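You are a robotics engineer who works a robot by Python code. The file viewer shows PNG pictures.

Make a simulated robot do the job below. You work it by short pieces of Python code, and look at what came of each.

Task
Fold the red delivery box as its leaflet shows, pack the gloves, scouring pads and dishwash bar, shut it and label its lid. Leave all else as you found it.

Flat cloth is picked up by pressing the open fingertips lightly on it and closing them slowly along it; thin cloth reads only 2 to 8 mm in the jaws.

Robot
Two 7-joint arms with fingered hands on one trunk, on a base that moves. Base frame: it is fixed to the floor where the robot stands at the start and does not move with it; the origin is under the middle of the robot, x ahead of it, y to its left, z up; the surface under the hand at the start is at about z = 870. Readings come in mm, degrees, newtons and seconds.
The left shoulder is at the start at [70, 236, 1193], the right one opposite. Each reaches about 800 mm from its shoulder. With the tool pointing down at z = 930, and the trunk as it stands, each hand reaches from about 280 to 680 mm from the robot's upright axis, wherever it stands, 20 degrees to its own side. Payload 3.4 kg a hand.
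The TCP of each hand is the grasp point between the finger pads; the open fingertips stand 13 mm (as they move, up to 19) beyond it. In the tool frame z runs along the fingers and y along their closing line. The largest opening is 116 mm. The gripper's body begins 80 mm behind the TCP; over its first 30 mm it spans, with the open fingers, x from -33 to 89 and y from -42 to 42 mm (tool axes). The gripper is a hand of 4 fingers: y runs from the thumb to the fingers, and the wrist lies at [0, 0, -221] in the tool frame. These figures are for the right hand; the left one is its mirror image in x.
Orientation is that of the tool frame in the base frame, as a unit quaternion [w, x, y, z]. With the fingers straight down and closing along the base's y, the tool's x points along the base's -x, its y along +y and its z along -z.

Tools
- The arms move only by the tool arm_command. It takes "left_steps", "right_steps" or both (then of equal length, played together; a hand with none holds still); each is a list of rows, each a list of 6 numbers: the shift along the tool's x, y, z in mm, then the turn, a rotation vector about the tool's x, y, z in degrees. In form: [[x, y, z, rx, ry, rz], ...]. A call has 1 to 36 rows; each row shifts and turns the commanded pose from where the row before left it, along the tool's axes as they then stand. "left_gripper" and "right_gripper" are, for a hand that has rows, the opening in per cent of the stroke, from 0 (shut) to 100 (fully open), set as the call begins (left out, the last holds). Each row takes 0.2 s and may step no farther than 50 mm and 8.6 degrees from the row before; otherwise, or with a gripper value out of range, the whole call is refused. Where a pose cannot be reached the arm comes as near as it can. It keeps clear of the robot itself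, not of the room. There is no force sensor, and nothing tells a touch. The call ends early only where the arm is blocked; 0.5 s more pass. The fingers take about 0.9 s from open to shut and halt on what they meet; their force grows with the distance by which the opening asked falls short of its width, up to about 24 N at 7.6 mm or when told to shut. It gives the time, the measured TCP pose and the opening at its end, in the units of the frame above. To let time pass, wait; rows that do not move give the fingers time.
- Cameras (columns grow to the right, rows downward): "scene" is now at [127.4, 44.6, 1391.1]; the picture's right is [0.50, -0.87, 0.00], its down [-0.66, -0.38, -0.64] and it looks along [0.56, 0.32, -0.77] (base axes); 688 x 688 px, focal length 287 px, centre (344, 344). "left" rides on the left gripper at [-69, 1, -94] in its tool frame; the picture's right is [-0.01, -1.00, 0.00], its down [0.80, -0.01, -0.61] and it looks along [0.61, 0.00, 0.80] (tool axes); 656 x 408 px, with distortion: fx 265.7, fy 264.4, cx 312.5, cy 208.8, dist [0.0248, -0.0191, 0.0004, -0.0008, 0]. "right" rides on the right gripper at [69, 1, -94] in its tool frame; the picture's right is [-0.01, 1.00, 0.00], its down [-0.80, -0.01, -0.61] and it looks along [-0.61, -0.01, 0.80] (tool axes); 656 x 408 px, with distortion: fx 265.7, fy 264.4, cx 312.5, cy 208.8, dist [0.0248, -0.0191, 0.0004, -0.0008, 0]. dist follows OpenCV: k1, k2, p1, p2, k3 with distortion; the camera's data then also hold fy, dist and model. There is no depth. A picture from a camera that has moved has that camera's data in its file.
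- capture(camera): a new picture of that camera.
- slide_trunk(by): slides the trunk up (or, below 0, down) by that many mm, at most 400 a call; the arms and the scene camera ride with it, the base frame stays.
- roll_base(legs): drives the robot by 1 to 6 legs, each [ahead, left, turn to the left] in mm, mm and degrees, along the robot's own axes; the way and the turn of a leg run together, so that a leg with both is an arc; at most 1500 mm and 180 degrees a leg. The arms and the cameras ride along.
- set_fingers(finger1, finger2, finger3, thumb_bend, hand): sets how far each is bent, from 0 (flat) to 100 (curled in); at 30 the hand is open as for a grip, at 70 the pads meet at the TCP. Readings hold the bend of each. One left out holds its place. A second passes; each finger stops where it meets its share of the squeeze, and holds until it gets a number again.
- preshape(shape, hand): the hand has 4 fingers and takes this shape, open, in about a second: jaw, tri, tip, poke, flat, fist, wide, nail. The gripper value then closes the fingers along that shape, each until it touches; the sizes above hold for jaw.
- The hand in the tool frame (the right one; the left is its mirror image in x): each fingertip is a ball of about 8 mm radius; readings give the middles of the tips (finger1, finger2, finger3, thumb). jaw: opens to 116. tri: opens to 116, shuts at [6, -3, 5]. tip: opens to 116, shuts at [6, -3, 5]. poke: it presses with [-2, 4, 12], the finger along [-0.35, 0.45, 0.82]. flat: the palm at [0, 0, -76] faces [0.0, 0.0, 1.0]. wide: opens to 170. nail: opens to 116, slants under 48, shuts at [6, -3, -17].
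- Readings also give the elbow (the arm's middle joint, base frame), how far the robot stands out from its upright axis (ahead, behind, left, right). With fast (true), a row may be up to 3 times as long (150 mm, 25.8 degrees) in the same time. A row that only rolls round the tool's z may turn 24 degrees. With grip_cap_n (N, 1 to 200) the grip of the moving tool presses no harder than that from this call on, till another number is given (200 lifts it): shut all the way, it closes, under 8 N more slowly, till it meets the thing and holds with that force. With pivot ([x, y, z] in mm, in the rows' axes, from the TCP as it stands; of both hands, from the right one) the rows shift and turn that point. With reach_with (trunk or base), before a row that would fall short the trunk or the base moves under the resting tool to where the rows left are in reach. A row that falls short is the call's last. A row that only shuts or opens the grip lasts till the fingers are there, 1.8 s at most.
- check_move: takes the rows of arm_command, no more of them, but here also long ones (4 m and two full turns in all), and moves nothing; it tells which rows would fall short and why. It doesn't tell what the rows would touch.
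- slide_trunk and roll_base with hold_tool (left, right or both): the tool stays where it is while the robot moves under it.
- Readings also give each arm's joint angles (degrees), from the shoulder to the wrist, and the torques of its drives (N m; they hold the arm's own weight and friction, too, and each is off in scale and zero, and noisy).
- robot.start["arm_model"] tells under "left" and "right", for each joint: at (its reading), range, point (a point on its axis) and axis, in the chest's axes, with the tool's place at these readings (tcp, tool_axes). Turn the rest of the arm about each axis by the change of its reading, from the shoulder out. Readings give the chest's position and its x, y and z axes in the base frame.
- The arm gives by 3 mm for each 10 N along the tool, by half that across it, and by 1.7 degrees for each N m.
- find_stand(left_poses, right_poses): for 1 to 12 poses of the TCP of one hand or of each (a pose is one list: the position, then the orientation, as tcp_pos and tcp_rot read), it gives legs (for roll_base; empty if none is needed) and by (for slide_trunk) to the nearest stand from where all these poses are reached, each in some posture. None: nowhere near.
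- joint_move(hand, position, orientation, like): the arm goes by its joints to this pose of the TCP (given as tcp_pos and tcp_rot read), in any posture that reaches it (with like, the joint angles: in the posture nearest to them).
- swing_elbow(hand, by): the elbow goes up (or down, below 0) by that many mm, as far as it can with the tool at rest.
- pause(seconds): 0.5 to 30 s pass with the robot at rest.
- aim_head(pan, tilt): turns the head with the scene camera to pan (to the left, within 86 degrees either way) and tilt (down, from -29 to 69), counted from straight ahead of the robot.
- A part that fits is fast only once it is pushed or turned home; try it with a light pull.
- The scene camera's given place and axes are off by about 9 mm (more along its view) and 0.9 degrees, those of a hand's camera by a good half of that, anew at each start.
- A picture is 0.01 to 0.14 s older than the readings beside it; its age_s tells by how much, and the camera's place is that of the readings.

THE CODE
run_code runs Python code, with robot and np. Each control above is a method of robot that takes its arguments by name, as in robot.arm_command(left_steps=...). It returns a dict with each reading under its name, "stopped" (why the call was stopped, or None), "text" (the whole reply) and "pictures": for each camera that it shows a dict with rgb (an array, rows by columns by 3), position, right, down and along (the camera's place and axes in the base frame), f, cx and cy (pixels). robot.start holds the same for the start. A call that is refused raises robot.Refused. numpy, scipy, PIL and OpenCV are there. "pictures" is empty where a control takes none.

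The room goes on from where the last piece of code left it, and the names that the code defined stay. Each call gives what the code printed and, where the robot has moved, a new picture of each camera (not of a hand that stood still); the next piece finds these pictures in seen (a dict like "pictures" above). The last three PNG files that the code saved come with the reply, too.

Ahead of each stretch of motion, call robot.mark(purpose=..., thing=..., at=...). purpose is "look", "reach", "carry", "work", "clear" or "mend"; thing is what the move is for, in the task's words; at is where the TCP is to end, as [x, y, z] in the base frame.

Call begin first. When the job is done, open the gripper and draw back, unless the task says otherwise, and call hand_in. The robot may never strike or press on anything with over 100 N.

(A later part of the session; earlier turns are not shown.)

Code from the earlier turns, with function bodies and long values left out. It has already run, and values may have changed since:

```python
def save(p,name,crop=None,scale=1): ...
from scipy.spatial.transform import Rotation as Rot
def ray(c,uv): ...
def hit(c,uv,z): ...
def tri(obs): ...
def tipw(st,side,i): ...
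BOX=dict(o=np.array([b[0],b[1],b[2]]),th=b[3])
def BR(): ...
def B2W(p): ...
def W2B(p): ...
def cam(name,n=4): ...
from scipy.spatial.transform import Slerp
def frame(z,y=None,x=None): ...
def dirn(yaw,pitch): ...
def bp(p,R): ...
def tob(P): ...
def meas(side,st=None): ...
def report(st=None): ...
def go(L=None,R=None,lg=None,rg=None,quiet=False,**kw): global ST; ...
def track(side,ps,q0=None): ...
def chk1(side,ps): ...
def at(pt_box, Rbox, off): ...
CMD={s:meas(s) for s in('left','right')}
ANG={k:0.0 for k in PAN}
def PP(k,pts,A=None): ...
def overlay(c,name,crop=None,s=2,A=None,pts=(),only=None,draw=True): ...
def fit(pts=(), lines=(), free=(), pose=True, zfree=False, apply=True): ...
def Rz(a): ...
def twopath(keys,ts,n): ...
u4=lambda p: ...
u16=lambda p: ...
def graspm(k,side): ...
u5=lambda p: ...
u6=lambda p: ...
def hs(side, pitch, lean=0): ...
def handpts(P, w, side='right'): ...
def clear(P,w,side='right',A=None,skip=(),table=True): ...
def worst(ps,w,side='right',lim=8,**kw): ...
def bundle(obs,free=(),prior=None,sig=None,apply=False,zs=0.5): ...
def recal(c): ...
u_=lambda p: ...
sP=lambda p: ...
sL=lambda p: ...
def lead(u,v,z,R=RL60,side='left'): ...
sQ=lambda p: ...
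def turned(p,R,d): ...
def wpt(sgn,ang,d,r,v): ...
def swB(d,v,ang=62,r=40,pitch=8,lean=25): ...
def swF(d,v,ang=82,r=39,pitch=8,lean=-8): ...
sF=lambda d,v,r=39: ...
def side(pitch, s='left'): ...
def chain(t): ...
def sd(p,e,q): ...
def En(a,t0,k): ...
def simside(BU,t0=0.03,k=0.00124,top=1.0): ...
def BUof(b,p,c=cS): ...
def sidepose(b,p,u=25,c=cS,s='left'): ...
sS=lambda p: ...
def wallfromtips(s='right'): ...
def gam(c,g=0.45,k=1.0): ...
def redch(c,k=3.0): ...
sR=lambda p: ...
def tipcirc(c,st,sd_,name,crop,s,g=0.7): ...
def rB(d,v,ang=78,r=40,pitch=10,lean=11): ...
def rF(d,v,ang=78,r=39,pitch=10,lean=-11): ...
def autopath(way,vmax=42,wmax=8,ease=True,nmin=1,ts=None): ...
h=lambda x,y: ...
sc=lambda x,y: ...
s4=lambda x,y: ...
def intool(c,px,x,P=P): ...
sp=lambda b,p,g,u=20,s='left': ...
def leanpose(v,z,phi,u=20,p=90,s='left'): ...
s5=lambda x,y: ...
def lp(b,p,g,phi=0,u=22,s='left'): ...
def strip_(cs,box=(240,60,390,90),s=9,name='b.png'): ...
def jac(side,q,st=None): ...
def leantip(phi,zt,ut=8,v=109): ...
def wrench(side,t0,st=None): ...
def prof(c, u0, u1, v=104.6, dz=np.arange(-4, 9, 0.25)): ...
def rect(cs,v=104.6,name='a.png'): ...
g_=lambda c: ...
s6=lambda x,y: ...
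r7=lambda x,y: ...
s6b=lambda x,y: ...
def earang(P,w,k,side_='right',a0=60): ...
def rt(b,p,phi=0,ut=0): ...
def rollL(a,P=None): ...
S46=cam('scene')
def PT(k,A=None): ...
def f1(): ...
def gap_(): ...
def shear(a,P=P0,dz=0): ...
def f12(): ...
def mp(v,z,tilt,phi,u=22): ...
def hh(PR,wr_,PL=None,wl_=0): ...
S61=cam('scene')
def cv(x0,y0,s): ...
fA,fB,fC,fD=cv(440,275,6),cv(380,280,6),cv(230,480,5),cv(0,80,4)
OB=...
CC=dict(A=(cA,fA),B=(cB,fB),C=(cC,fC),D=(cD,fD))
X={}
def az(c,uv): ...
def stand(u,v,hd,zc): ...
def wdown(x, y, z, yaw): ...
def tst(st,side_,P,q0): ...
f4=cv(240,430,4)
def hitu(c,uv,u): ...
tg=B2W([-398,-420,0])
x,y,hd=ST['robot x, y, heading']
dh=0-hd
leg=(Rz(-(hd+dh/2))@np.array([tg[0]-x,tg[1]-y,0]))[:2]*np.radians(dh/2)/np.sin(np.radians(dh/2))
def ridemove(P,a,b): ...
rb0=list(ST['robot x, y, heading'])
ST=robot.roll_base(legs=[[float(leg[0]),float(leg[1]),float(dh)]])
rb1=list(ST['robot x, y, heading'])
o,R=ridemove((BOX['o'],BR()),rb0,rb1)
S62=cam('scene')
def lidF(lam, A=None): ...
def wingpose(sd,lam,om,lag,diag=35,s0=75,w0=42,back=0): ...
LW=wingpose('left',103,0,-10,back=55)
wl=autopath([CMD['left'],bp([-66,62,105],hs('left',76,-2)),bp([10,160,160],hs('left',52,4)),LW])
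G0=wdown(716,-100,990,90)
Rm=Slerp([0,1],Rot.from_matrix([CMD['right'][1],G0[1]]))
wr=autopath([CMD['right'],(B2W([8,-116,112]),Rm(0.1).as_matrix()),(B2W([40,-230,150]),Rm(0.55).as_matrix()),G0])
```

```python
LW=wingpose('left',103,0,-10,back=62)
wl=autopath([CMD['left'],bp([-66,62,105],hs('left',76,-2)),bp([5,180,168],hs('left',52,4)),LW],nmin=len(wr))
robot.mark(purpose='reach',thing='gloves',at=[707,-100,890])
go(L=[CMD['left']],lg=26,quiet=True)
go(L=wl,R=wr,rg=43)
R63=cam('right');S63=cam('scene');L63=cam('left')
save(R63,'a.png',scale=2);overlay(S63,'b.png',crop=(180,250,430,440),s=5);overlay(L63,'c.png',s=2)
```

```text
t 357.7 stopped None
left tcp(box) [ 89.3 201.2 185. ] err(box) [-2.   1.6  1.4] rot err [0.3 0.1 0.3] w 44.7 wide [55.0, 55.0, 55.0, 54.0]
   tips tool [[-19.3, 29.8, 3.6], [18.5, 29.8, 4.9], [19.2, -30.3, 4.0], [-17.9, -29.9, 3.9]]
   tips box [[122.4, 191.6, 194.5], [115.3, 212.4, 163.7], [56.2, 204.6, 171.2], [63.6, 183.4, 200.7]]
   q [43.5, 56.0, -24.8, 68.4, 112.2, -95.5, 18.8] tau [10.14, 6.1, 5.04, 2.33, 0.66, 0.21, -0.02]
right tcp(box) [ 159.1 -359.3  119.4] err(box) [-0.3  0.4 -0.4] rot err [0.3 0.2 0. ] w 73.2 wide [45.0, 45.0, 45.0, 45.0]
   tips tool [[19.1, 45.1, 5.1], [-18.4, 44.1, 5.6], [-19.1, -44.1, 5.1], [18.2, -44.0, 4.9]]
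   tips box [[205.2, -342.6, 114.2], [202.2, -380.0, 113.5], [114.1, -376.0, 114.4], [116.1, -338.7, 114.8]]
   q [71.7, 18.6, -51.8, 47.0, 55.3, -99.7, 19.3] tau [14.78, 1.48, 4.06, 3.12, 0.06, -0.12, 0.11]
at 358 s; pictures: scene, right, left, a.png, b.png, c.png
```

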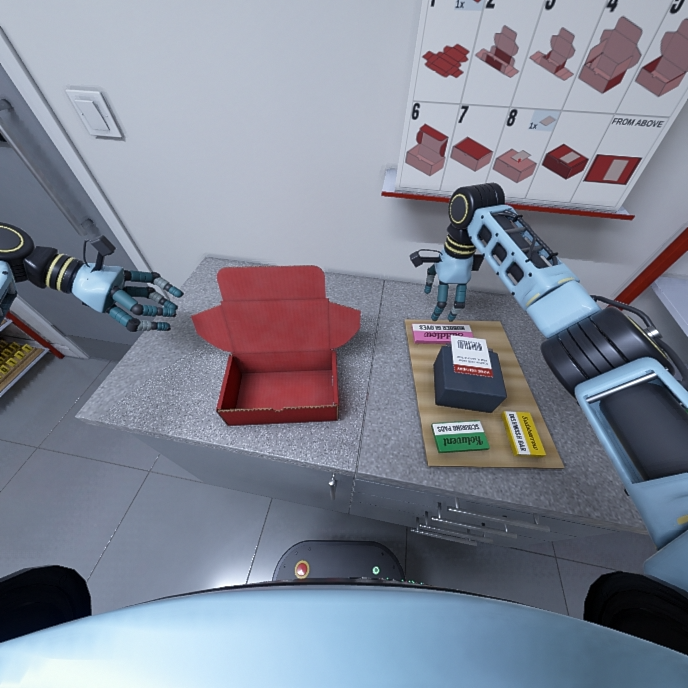

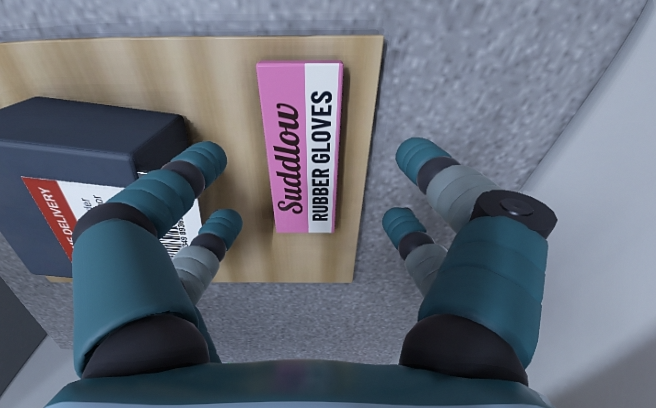

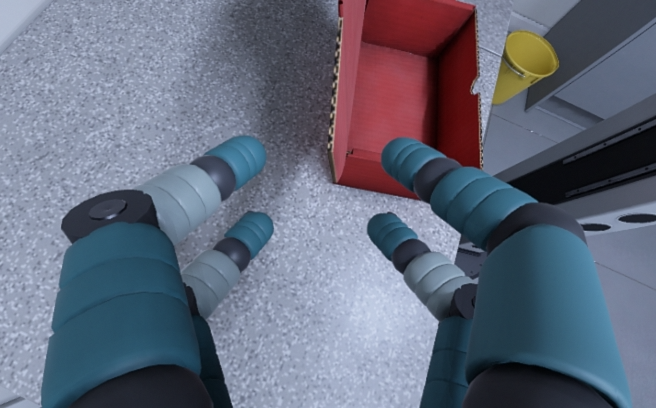

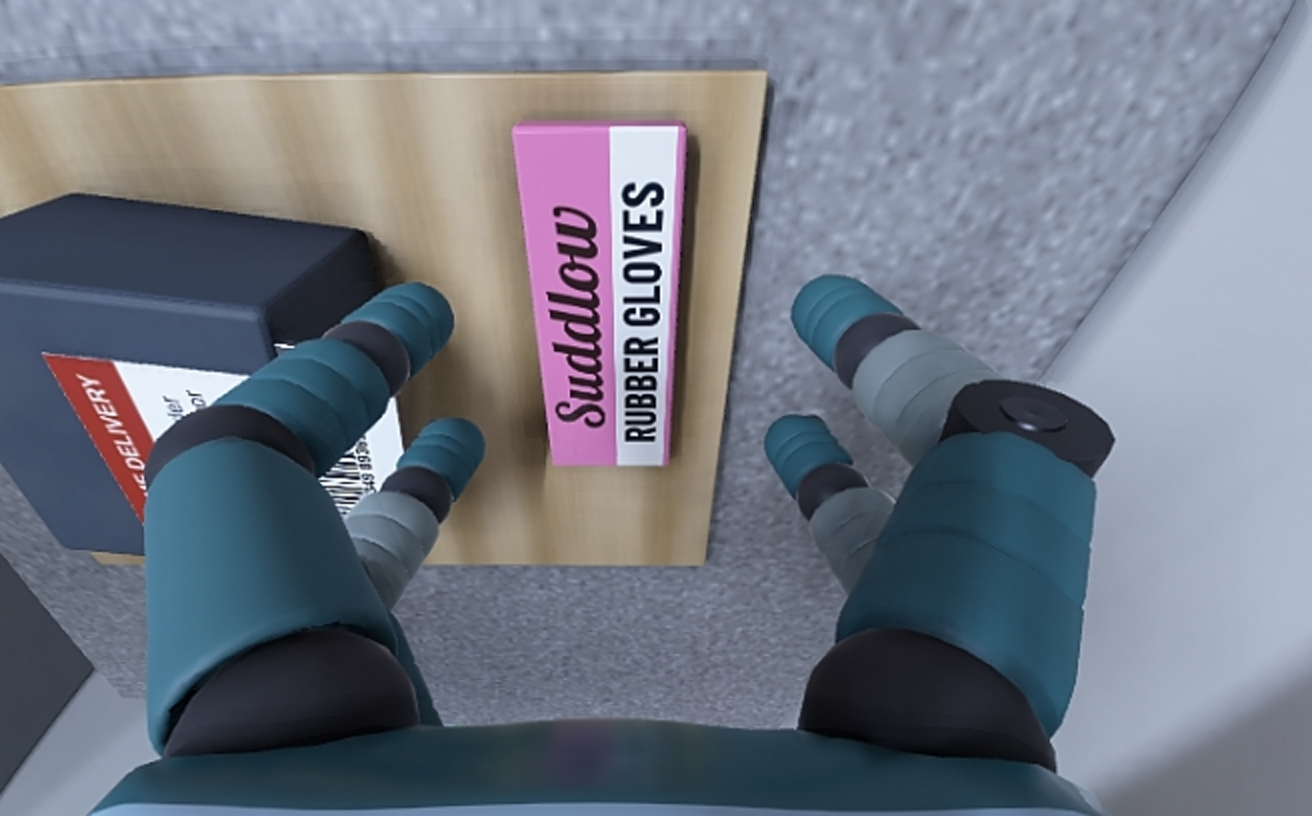

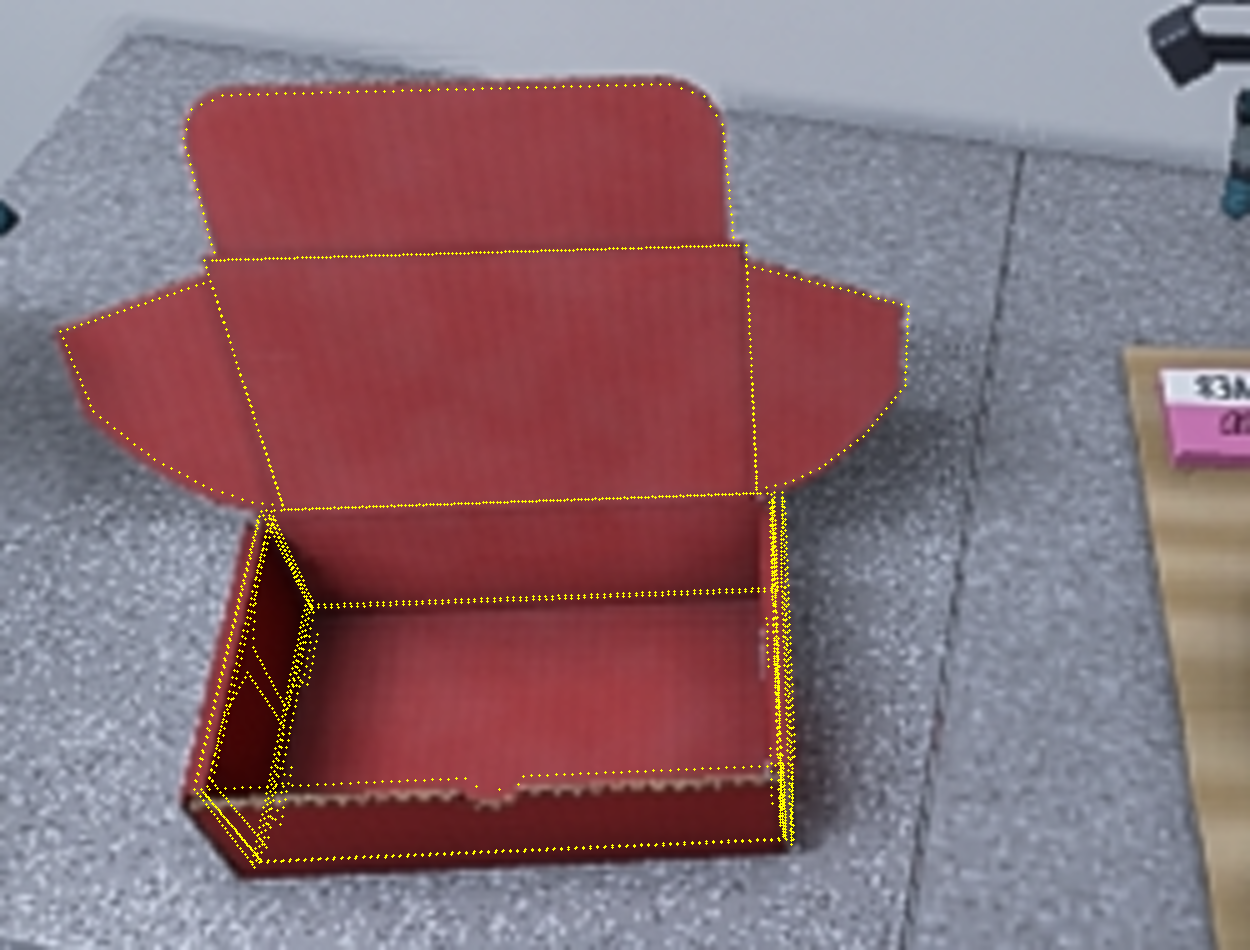

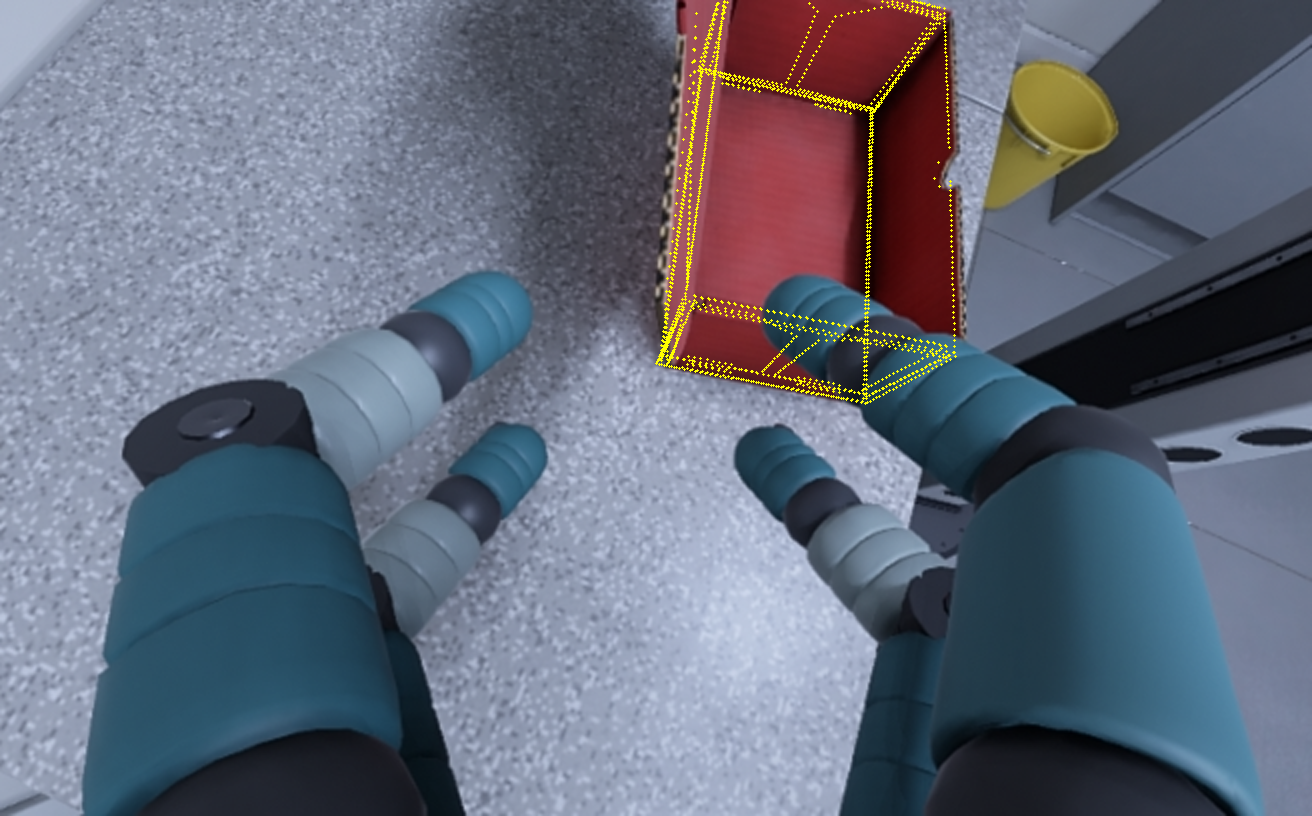

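```python
s5b=cv(180,250,5)
pts=[(S63,'front',(-137.2,110,-1),s5b(197,803)),(S63,'front',(-137.2,-110,-1),s5b(783,778)),(S63,'outL',(-65.3,113.2,-2),s5b(243,877)),(S63,'outR',(-65.3,-113.2,-2),s5b(793,850)),(S63,'front',(-126,0,-1),s5b(497,804)),
(S63,'lid',(262,102.5),s5b(204,257)),(S63,'lid',(262,-102.5),s5b(745,240)),(S63,'wingL',(232,166),s5b(53,331)),(S63,'wingR',(232,-166),s5b(908,305)),(S63,'bottom',(63.7,105),s5b(312,614)),(S63,'bottom',(63.7,-105),s5b(765,600)),
(L63,'bottom',(-63.7,-105),h(872,114)),(L63,'front',(-137.2,-110,-1),h(950,13)),(L63,'outL',(65.3,113.2,-2),h(668,366)),(L63,'front',(-126,0,-1),h(943,176))]
fit(pts,free=('front','back','lid','tuck'),apply=True)
CC['F']=(R63,lambda x,y:h(x,y))
for k,p in dict(gl_nl=(513,128),gl_fl=(686,127),gl_fr=(668,465),board_fl=(767,71),board_fr=(706,565),lab_nl=(42,352),dis_fl=(266,312)).items():
    print(k,'hit',hit(R63,h(*p),X[k][2]).round(1),'tri',*[np.round(a,1) for a in tri([(R63,h(*p)),(S62,CC['E'][1](*OB[k]['E'])),(S61,fA(*OB[k]['A']))])])
print(hit(R63,h(552,465),888).round(1),hit(R63,h(398,400),950).round(1))
save(g_(L63),'a.png',crop=(320,0,500,100),scale=7);save(g_(S63),'b.png',crop=(420,400,560,470),scale=9)
```

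```text
shift(box) [-4.4 -0.3  0. ] turn 0.58 {'front': np.float64(88.1), 'back': np.float64(85.3), 'lid': np.float64(-9.8), 'tuck': np.float64(0.0)}
 res [ 0.5  0.3  0.6 -0.6  1.2  0.5  1.   0.1  0.6 -0.5 -0.1  0.5 -0.3  0.1  1.2  0.5 -0.5 -0.7  1.5  0.   0.2 -1.3  2.3  1.6  0.2  0.4 -1.7  1.  -0.   1.4]
{'o': array([533.3, 250.2, 870.2]), 'th': np.float64(3.6330913469916712)}
gl_nl hit [680.2 -59.  888.1] tri [680.9 -55.9 885.3] [3.6 2.5 1.1]
gl_fl hit [737.1 -59.6 888.3] tri [738.4 -57.4 883.8] [3.1 2.4 0.7]
gl_fr hit [ 735.5 -210.3  887.4] tri [ 735.3 -207.4  886.1] [3.  1.3 1.7]
board_fl hit [763.7 -45.6 876.9] tri [765.8 -43.9 869.7] [2.3 2.6 0.5]
board_fr hit [ 763.1 -309.3  872.9] tri [ 761.7 -301.2  874. ] [4.1 0.9 3.3]
lab_nl hit [ 544.6 -106.   950.3] tri [ 546.6 -102.9  949.9] [2.8 1.2 1.7]
dis_fl hit [615.9 -95.1 948.5] tri [614.9 -93.  945.6] [3.2 2.4 1. ]
[ 677.3 -209.1  888. ] [ 645.4 -124.9  950. ]
at 358 s; pictures: a.png, b.png
```

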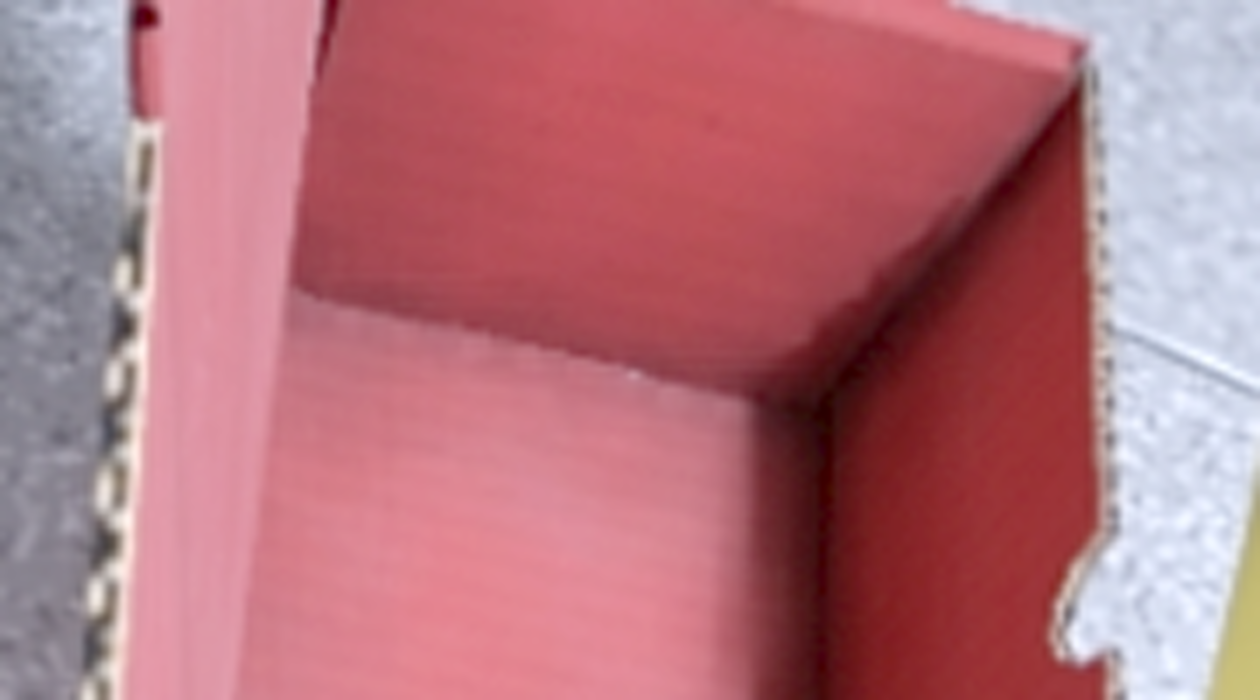

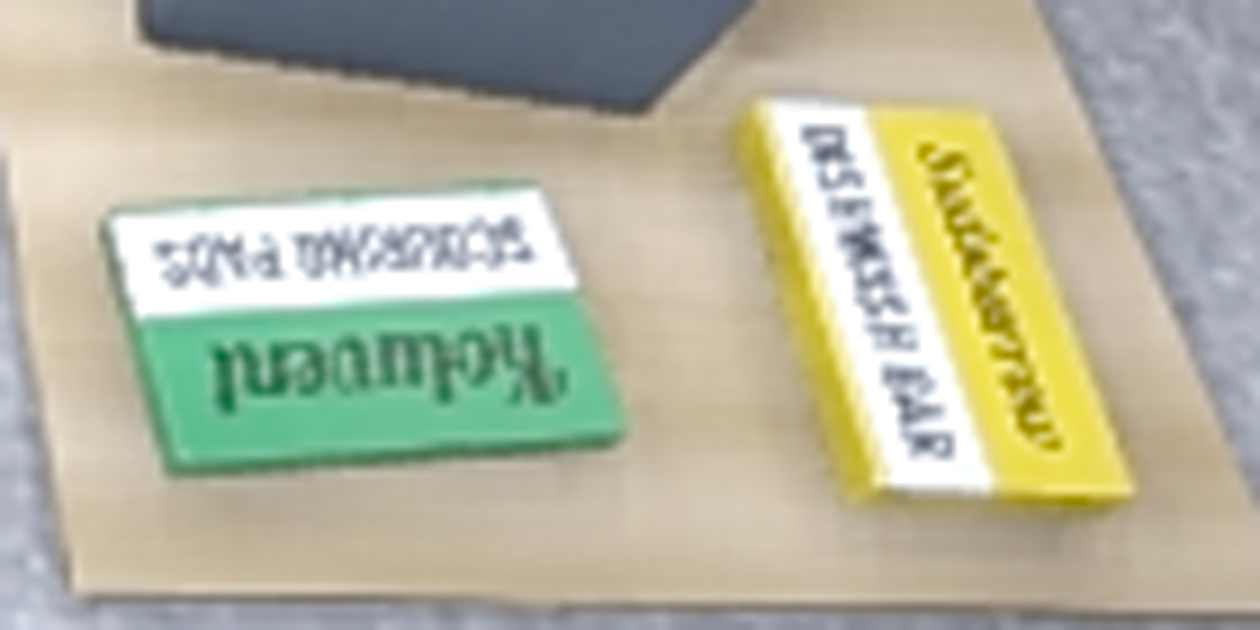

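```python
G1=wdown(708.3,-99,887.5,89.3)
w=autopath([CMD['right'],wdown(713.5,-99,925,89.3),G1],vmax=25)
print(len(w),chk1('right',w))
t0R=np.array(ST['right_joint torques'])
go(R=w,quiet=True);print(meas('right')[0],meas('right')[0]-G1[0],[tipw(ST,'right',i).round(1) for i in range(4)]);wrench('right',t0R)
R64=cam('right');save(R64,'a.png',scale=2)
```

```text
6 every row is in reach
[707.9 -95.9 892.9] [-0.4  3.1  5.4] [array([753.3, -77.6, 887.7]), array([ 752.2, -115.6,  887.7]), array([ 664.9, -114.3,  888.4]), array([665. , -77.4, 887.9])]
F [10.  -1.2  9.3] M [ -62. 1910.   -2.]
at 359 s; pictures: scene, right, a.png
```

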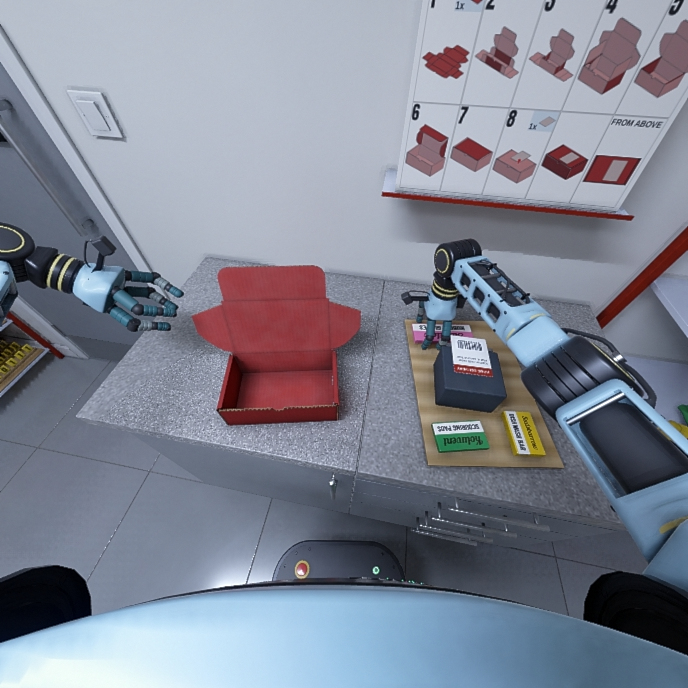

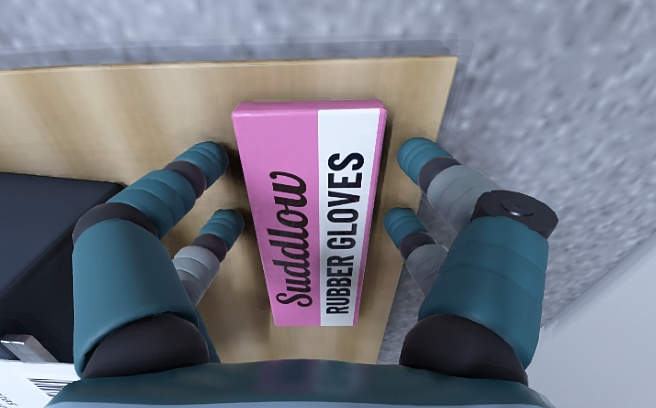

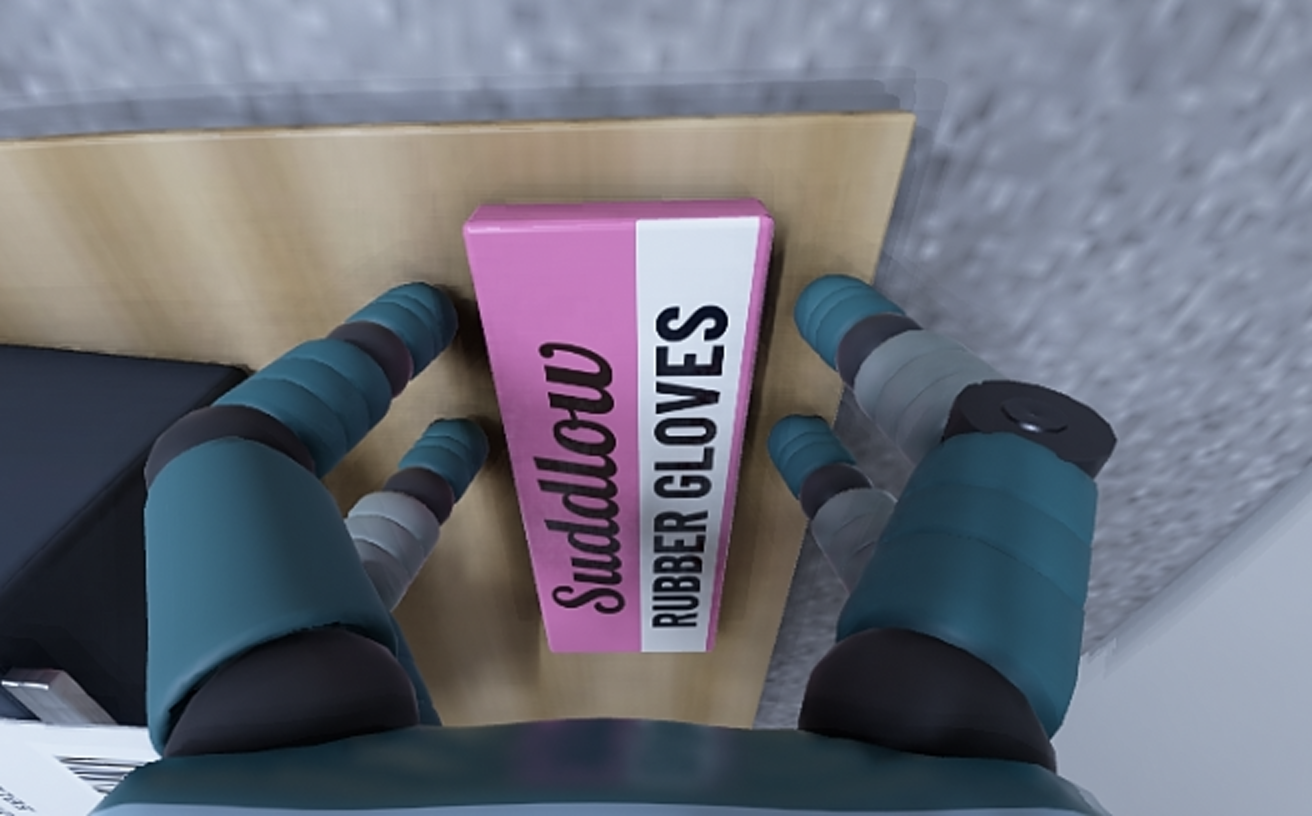

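```python
G1=wdown(707.8,-98,893.0,89.3)
go(R=[G1],quiet=True)
go(R=[G1],rg=0,grip_cap_n=16,quiet=True);print(meas('right')[0],ST['right_width'],ST['right_fingertips'])
G2=wdown(713,-92,935,89.3)
robot.mark(purpose='carry',thing='gloves',at=B2W([0,33,20]).round().tolist())
go(R=autopath([G1,G2],vmax=18),quiet=True);print(ST['right_width'])
R65=cam('right');S65=cam('scene');save(R65,'a.png',scale=2);save(S65,'b.png',crop=(380,270,520,400),scale=7)
```

```text
[706.9 -95.9 892.5] 51.7 [[19.3, 34.4, 3.7], [-18.7, 34.1, 3.7], [-18.9, -32.9, 4.0], [19.4, -33.6, 3.8]]
51.7
at 364 s; pictures: scene, right, a.png, b.png
```

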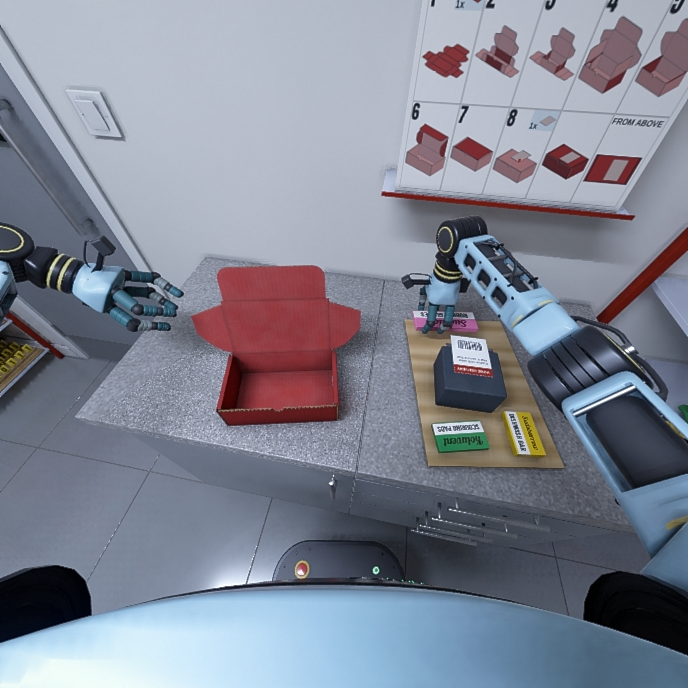

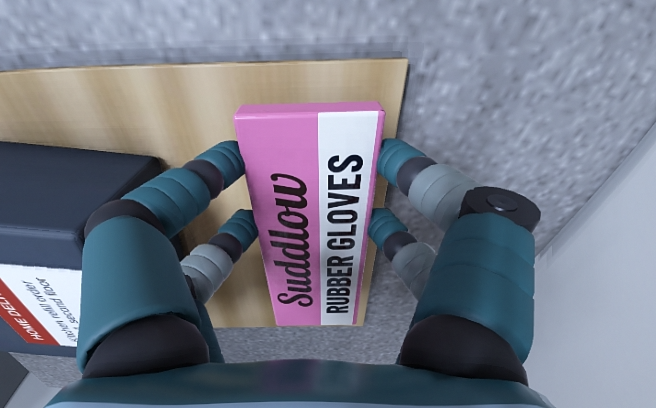

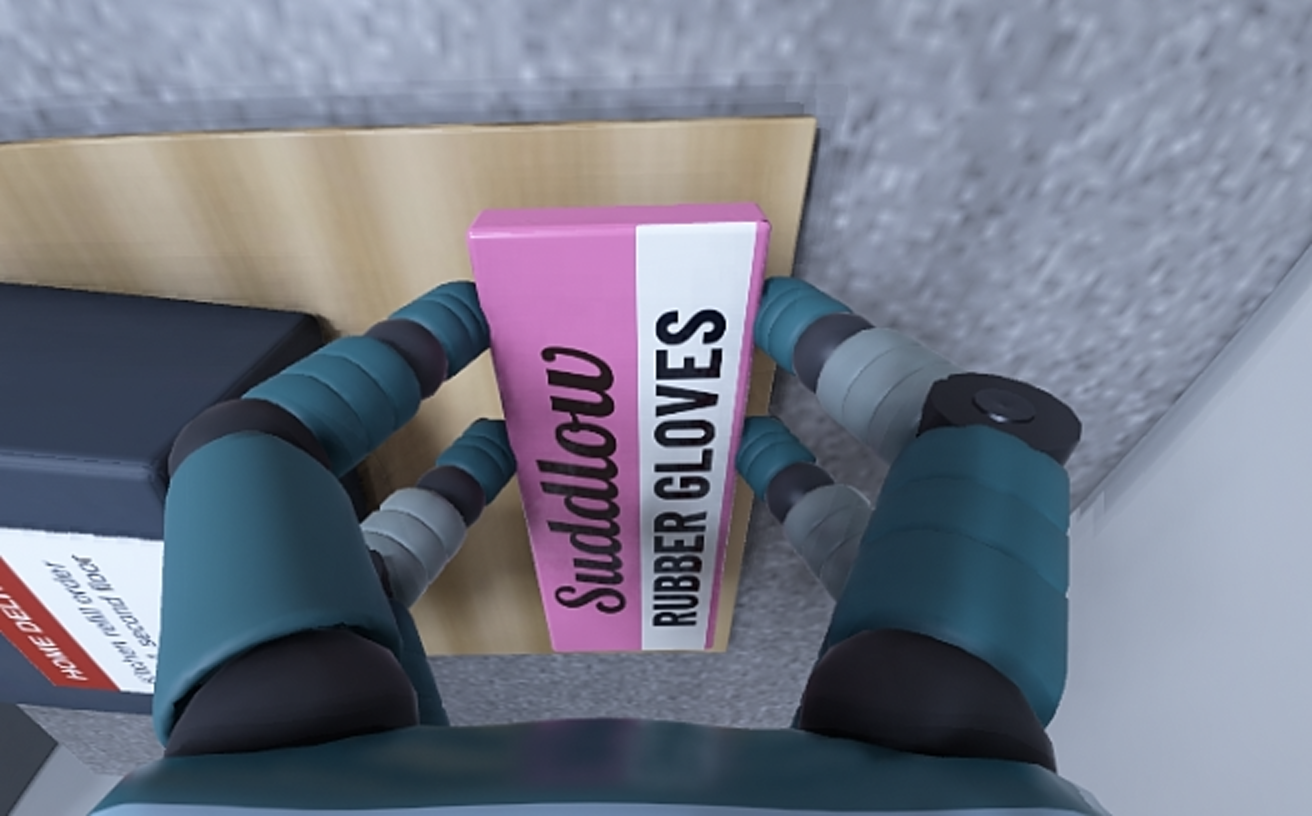

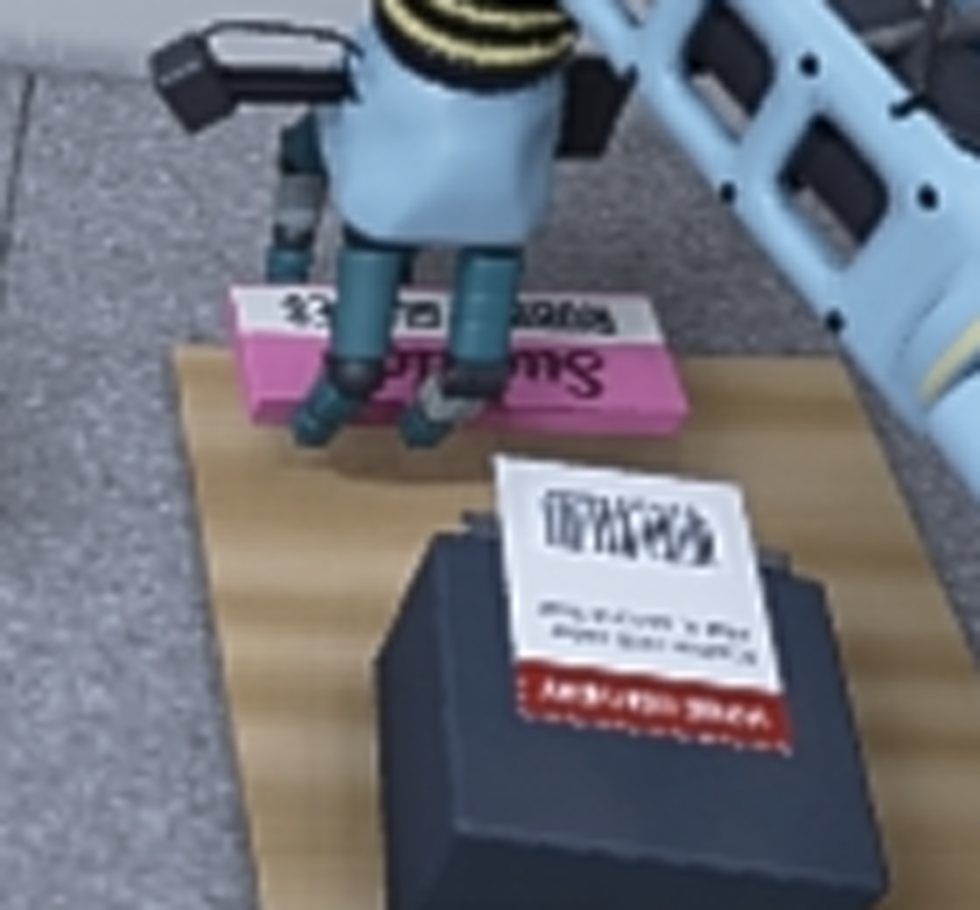

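```python
def bdown(u,v,z,yaw=90): return bp([u,v,z],frame([0,0,-1],x=dirn(yaw,0)))
GP=bdown(1,35,16.5)
w=autopath([CMD['right'],bdown(135,-330,132,87),bdown(25,-225,140,89),bdown(0,-50,128),bdown(1,28,100),GP],vmax=45)
print(len(w),chk1('right',w));worst(w[4:],54,'right',lim=14)
```

```text
17 right hand would fall short: row 17 (row 17: the arm would meet the robot's body; short by 18.0 mm and 0.0 degrees; the last pose is in reach with the trunk moved by -50.0 mm; with reach_with the robot looks for a place from which
0 [  73. -281.  138.] {}
1 [  42. -252.  140.] {}
2 [  24. -223.  140.] {}
3 [  15. -190.  139.] {}
4 [   8. -153.  137.] {}
5 [   4. -114.  135.] {}
6 [  1. -76. 131.] {}
7 [ -0. -38. 126.] {}
8 [  1.   5. 116.] {}
9 [ 1. 28. 99.] {}
10 [ 1. 33. 70.] {}
11 [ 1. 35. 36.] {'front': 9, 'back': 11, 'lid': 11}
12 [ 1. 35. 17.] {'table': 6, 'bottom': 3, 'front': 9, 'back': 9}
at 364 s; pictures: scene
```

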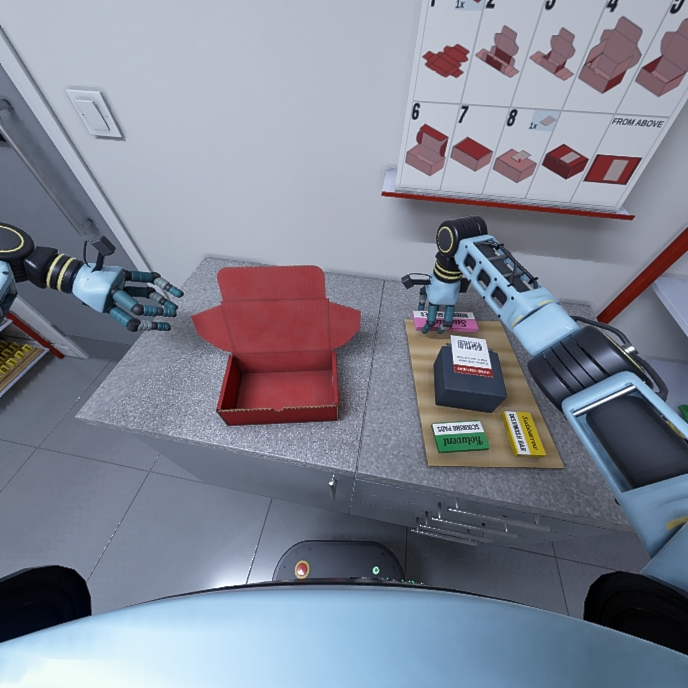

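```python
for v in (28,24,20,16):
    GP=bdown(1,v,16.5)
    w=autopath([CMD['right'],bdown(135,-330,132,87),bdown(25,-225,140,89),bdown(0,-55,128),bdown(1,v-4,102),GP],vmax=45)
    print(v,len(w),chk1('right',w))
```

```text
28 17 every row is in reach
24 17 every row is in reach
20 17 every row is in reach
16 16 every row is in reach
at 364 s; pictures: scene
```

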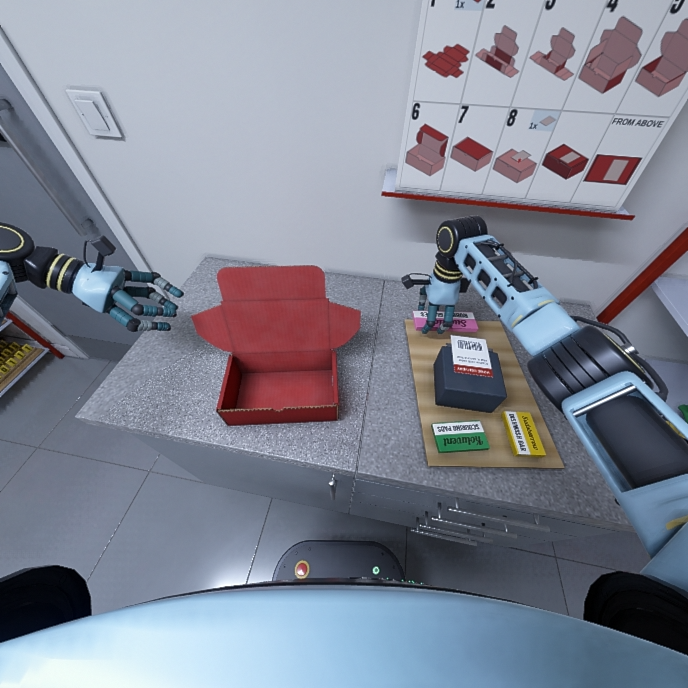

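```python
GP=bdown(1,25,16)
w=autopath([CMD['right'],bdown(135,-330,132,87),bdown(25,-225,140,89),bdown(0,-55,128),bdown(1,21,102),bdown(1,25,35)],vmax=45,ease=True)
w=w+[bdown(1,25,23),GP]
print(chk1('right',w))
robot.mark(purpose='carry',thing='gloves',at=GP[0].round().tolist())
go(R=w)
R66=cam('right');S66=cam('scene');overlay(R66,'a.png',s=2);overlay(S66,'b.png',crop=(180,250,430,440),s=5)
```

```text
every row is in reach
t 368.3 stopped None
left tcp(box) [ 95.8 200.6 184.6] err(box) [-2.   1.6  1. ] rot err [0.3 0.1 0.3] w 44.7 wide [55.0, 55.0, 55.0, 54.0]
   tips tool [[-19.3, 29.8, 3.6], [18.5, 29.8, 4.9], [19.2, -30.3, 4.0], [-17.9, -29.9, 3.9]]
   tips box [[128.7, 190.6, 194.0], [121.9, 211.5, 163.2], [62.7, 204.3, 170.8], [69.9, 182.9, 200.3]]
   q [43.5, 55.9, -24.9, 68.6, 112.1, -95.3, 19.0] tau [10.08, 6.12, 4.97, 2.34, 0.78, 0.12, -0.03]
right tcp(box) [ 0.2 27.8 16.6] err(box) [-0.8  2.8  0.6] rot err [-0.1  0.1 -0.3] w 51.5 wide [52.0, 52.0, 53.0, 51.0]
   tips tool [[19.3, 34.4, 3.7], [-18.7, 34.1, 3.7], [-18.9, -32.9, 4.0], [19.4, -33.6, 3.8]]
   tips box [[34.7, 46.9, 12.8], [34.2, 8.9, 12.9], [-32.8, 9.0, 12.7], [-33.3, 47.4, 12.8]]
   q [67.5, -19.1, -86.3, 49.1, 66.6, -84.4, 65.1] tau [11.24, -3.29, 4.31, 1.85, 0.04, 0.01, 0.07]
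at 368 s; pictures: scene, right, a.png, b.png
```

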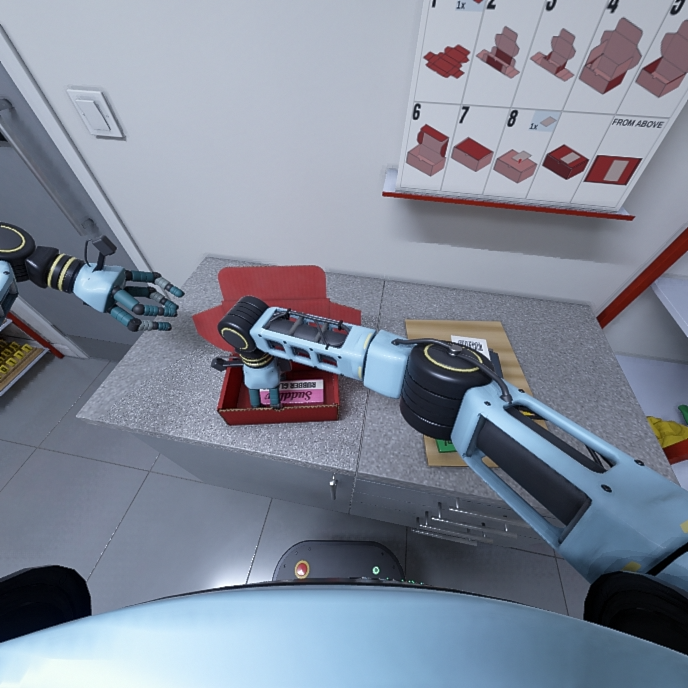

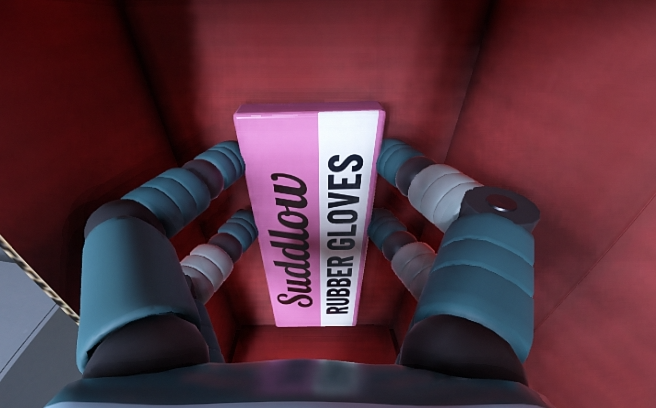

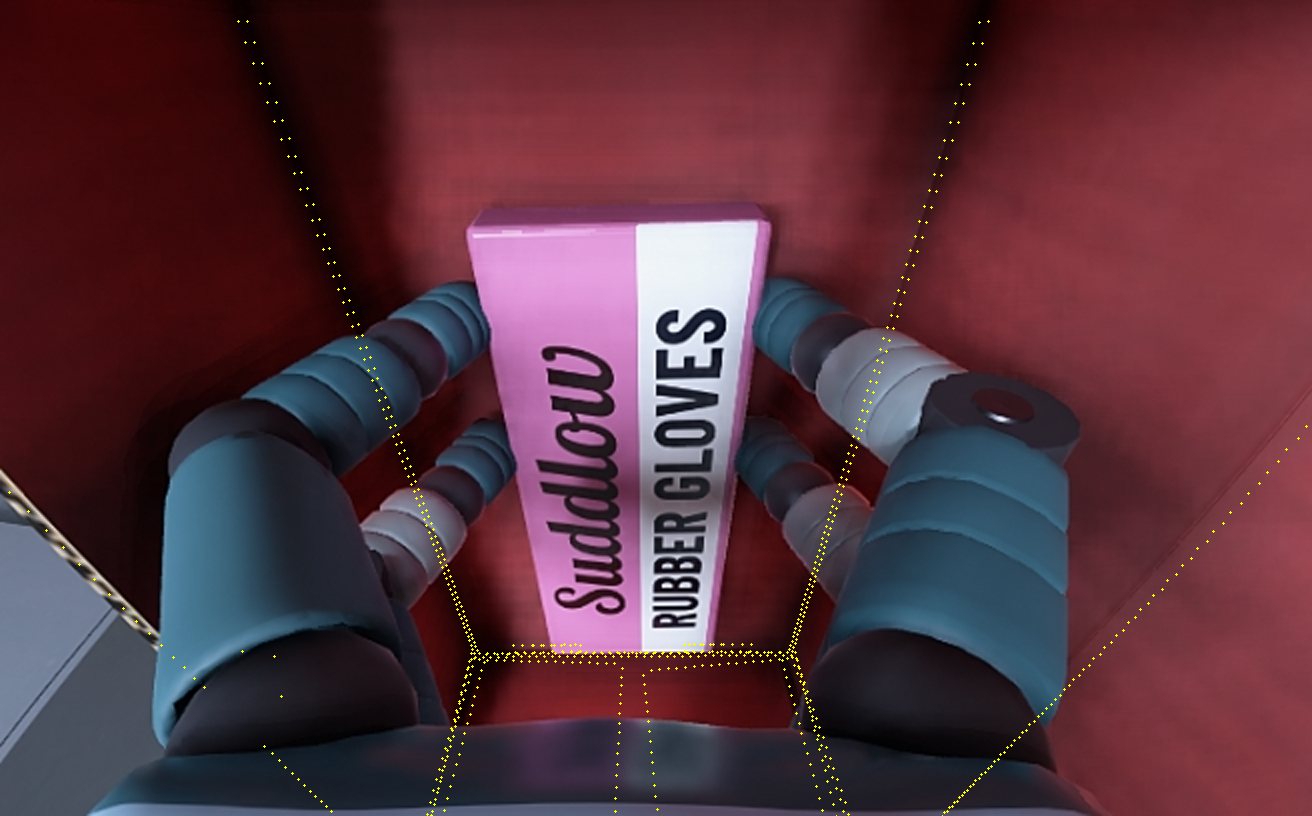

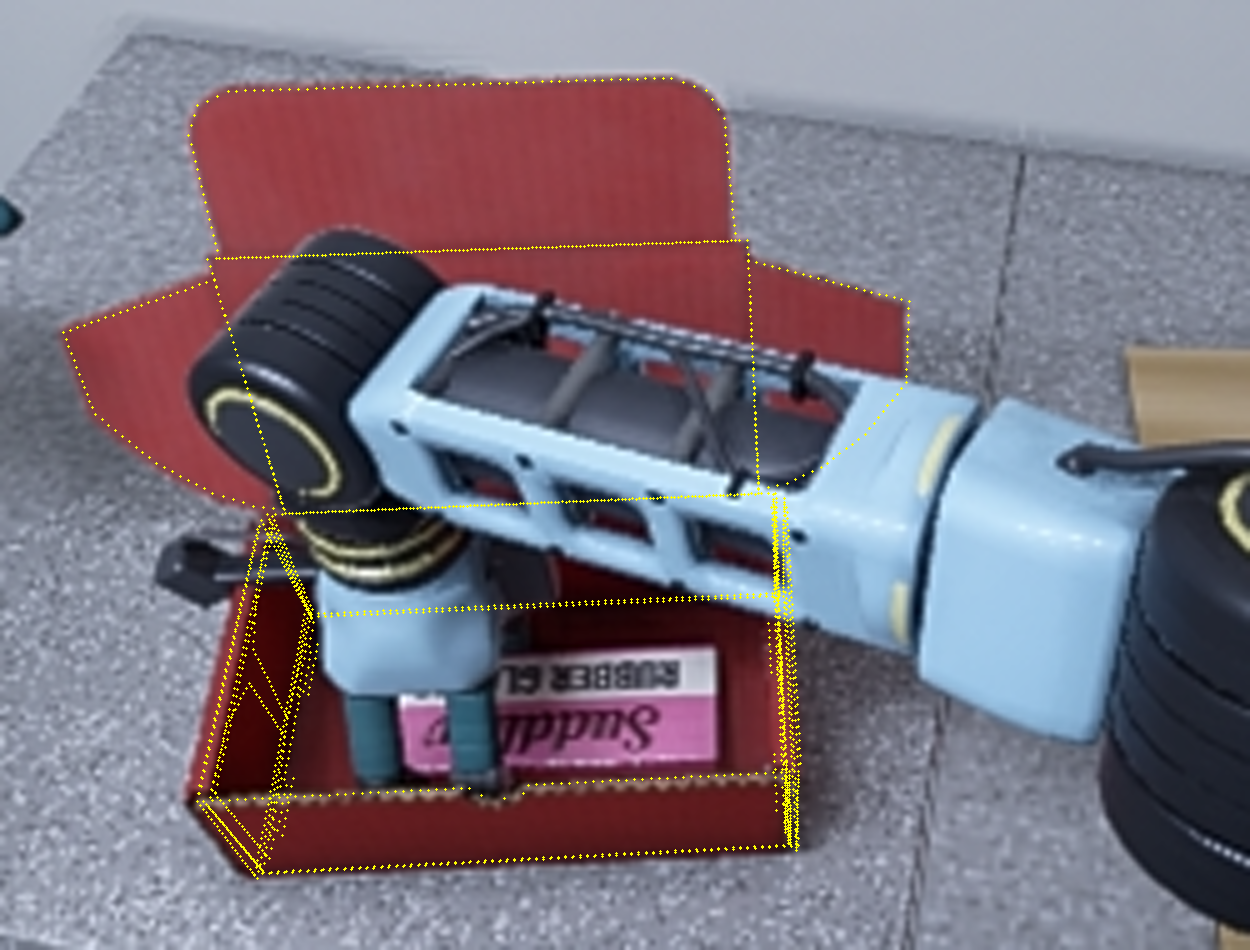

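```python
f9=cv(420,400,9)
pc=np.array([hit(S63,f9(*p),891) for p in [(110,213),(540,180),(168,466),(628,432)]]);print(pc.round(1),pc.mean(0))
bc=np.array([hit(S63,f9(*p),894) for p in [(767,100),(987,112),(880,488),(1135,492)]]);print(bc.round(1),bc.mean(0))
go(R=[bdown(1,24.5,14.3)],quiet=True)
robot.mark(purpose='clear',thing='gloves',at=bdown(1,24,100)[0].round().tolist())
go(R=[CMD['right']],rg=38,quiet=True);print(ST['right_width'])
P0=wdown(436,-109,955,94)
w0=autopath([CMD['right'],bdown(0,22,75),bdown(-5,0,108),bdown(-50,-150,122,90),wdown(432,-70,985,94),P0],vmax=45)
print(len(w0),chk1('right',w0));worst(w0[:8],66,'right',lim=10)
robot.mark(purpose='reach',thing='scouring pads',at=[436,-109,893])
go(R=w0[:4],quiet=True) if False else None
go(R=w0)
R67=cam('right');S67=cam('scene');save(R67,'a.png',scale=2);overlay(S67,'b.png',crop=(180,250,430,440),s=5)
```

```text
[[ 460.7  -55.6  891. ]
 [ 469.5 -155.1  891. ]
 [ 404.9  -57.7  891. ]
 [ 412.8 -157.7  891. ]] [ 437.  -106.5  891. ]
[[ 488.2 -211.8  894. ]
 [ 485.7 -261.8  894. ]
 [ 400.6 -205.8  894. ]
 [ 400.2 -259.3  894. ]] [ 443.7 -234.7  894. ]
65.8
14 every row is in reach
0 [ 1. 24. 31.] {'front': 7, 'back': 9, 'lid': 9}
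1 [ 0. 23. 62.] {}
2 [ -3.  10. 100.] {}
3 [-10. -18. 112.] {}
4 [-20. -55. 117.] {}
5 [-32. -95. 120.] {}
6 [ -45. -135.  122.] {}
7 [ -59. -172.  122.] {}
t 373.6 stopped None
left tcp(box) [ 96.2 199.4 184.1] err(box) [-1.6  0.5  0.5] rot err [0.5 0.1 0.3] w 44.7 wide [55.0, 55.0, 55.0, 54.0]
   tips tool [[-19.3, 29.8, 3.6], [18.5, 29.8, 4.9], [19.2, -30.3, 4.0], [-17.9, -29.9, 3.9]]
   tips box [[129.2, 189.5, 193.5], [122.3, 210.4, 162.8], [63.1, 203.2, 170.3], [70.3, 181.8, 199.7]]
   q [43.6, 55.7, -25.0, 68.1, 112.0, -95.4, 18.7] tau [9.43, 6.85, 4.93, 2.87, 0.77, 0.15, 0.01]
right tcp(box) [-121.6 -350.3   87.4] err(box) [-1.8  2.   2.6] rot err [ 0.1  0.1 -0.1] w 64.3 wide [48.0, 48.0, 48.0, 48.0]
   tips tool [[19.0, 40.1, 4.8], [-18.7, 39.6, 5.1], [-19.1, -39.8, 4.1], [18.7, -41.0, 4.2]]
   tips box [[-81.6, -331.1, 82.6], [-82.0, -368.8, 82.2], [-161.4, -369.5, 83.3], [-162.7, -331.7, 83.3]]
   q [57.3, 71.1, -70.0, 134.5, 75.0, -89.0, 57.5] tau [6.85, 3.7, 5.59, 1.27, 0.0, -0.24, 0.09]
at 374 s; pictures: scene, right, a.png, b.png
```

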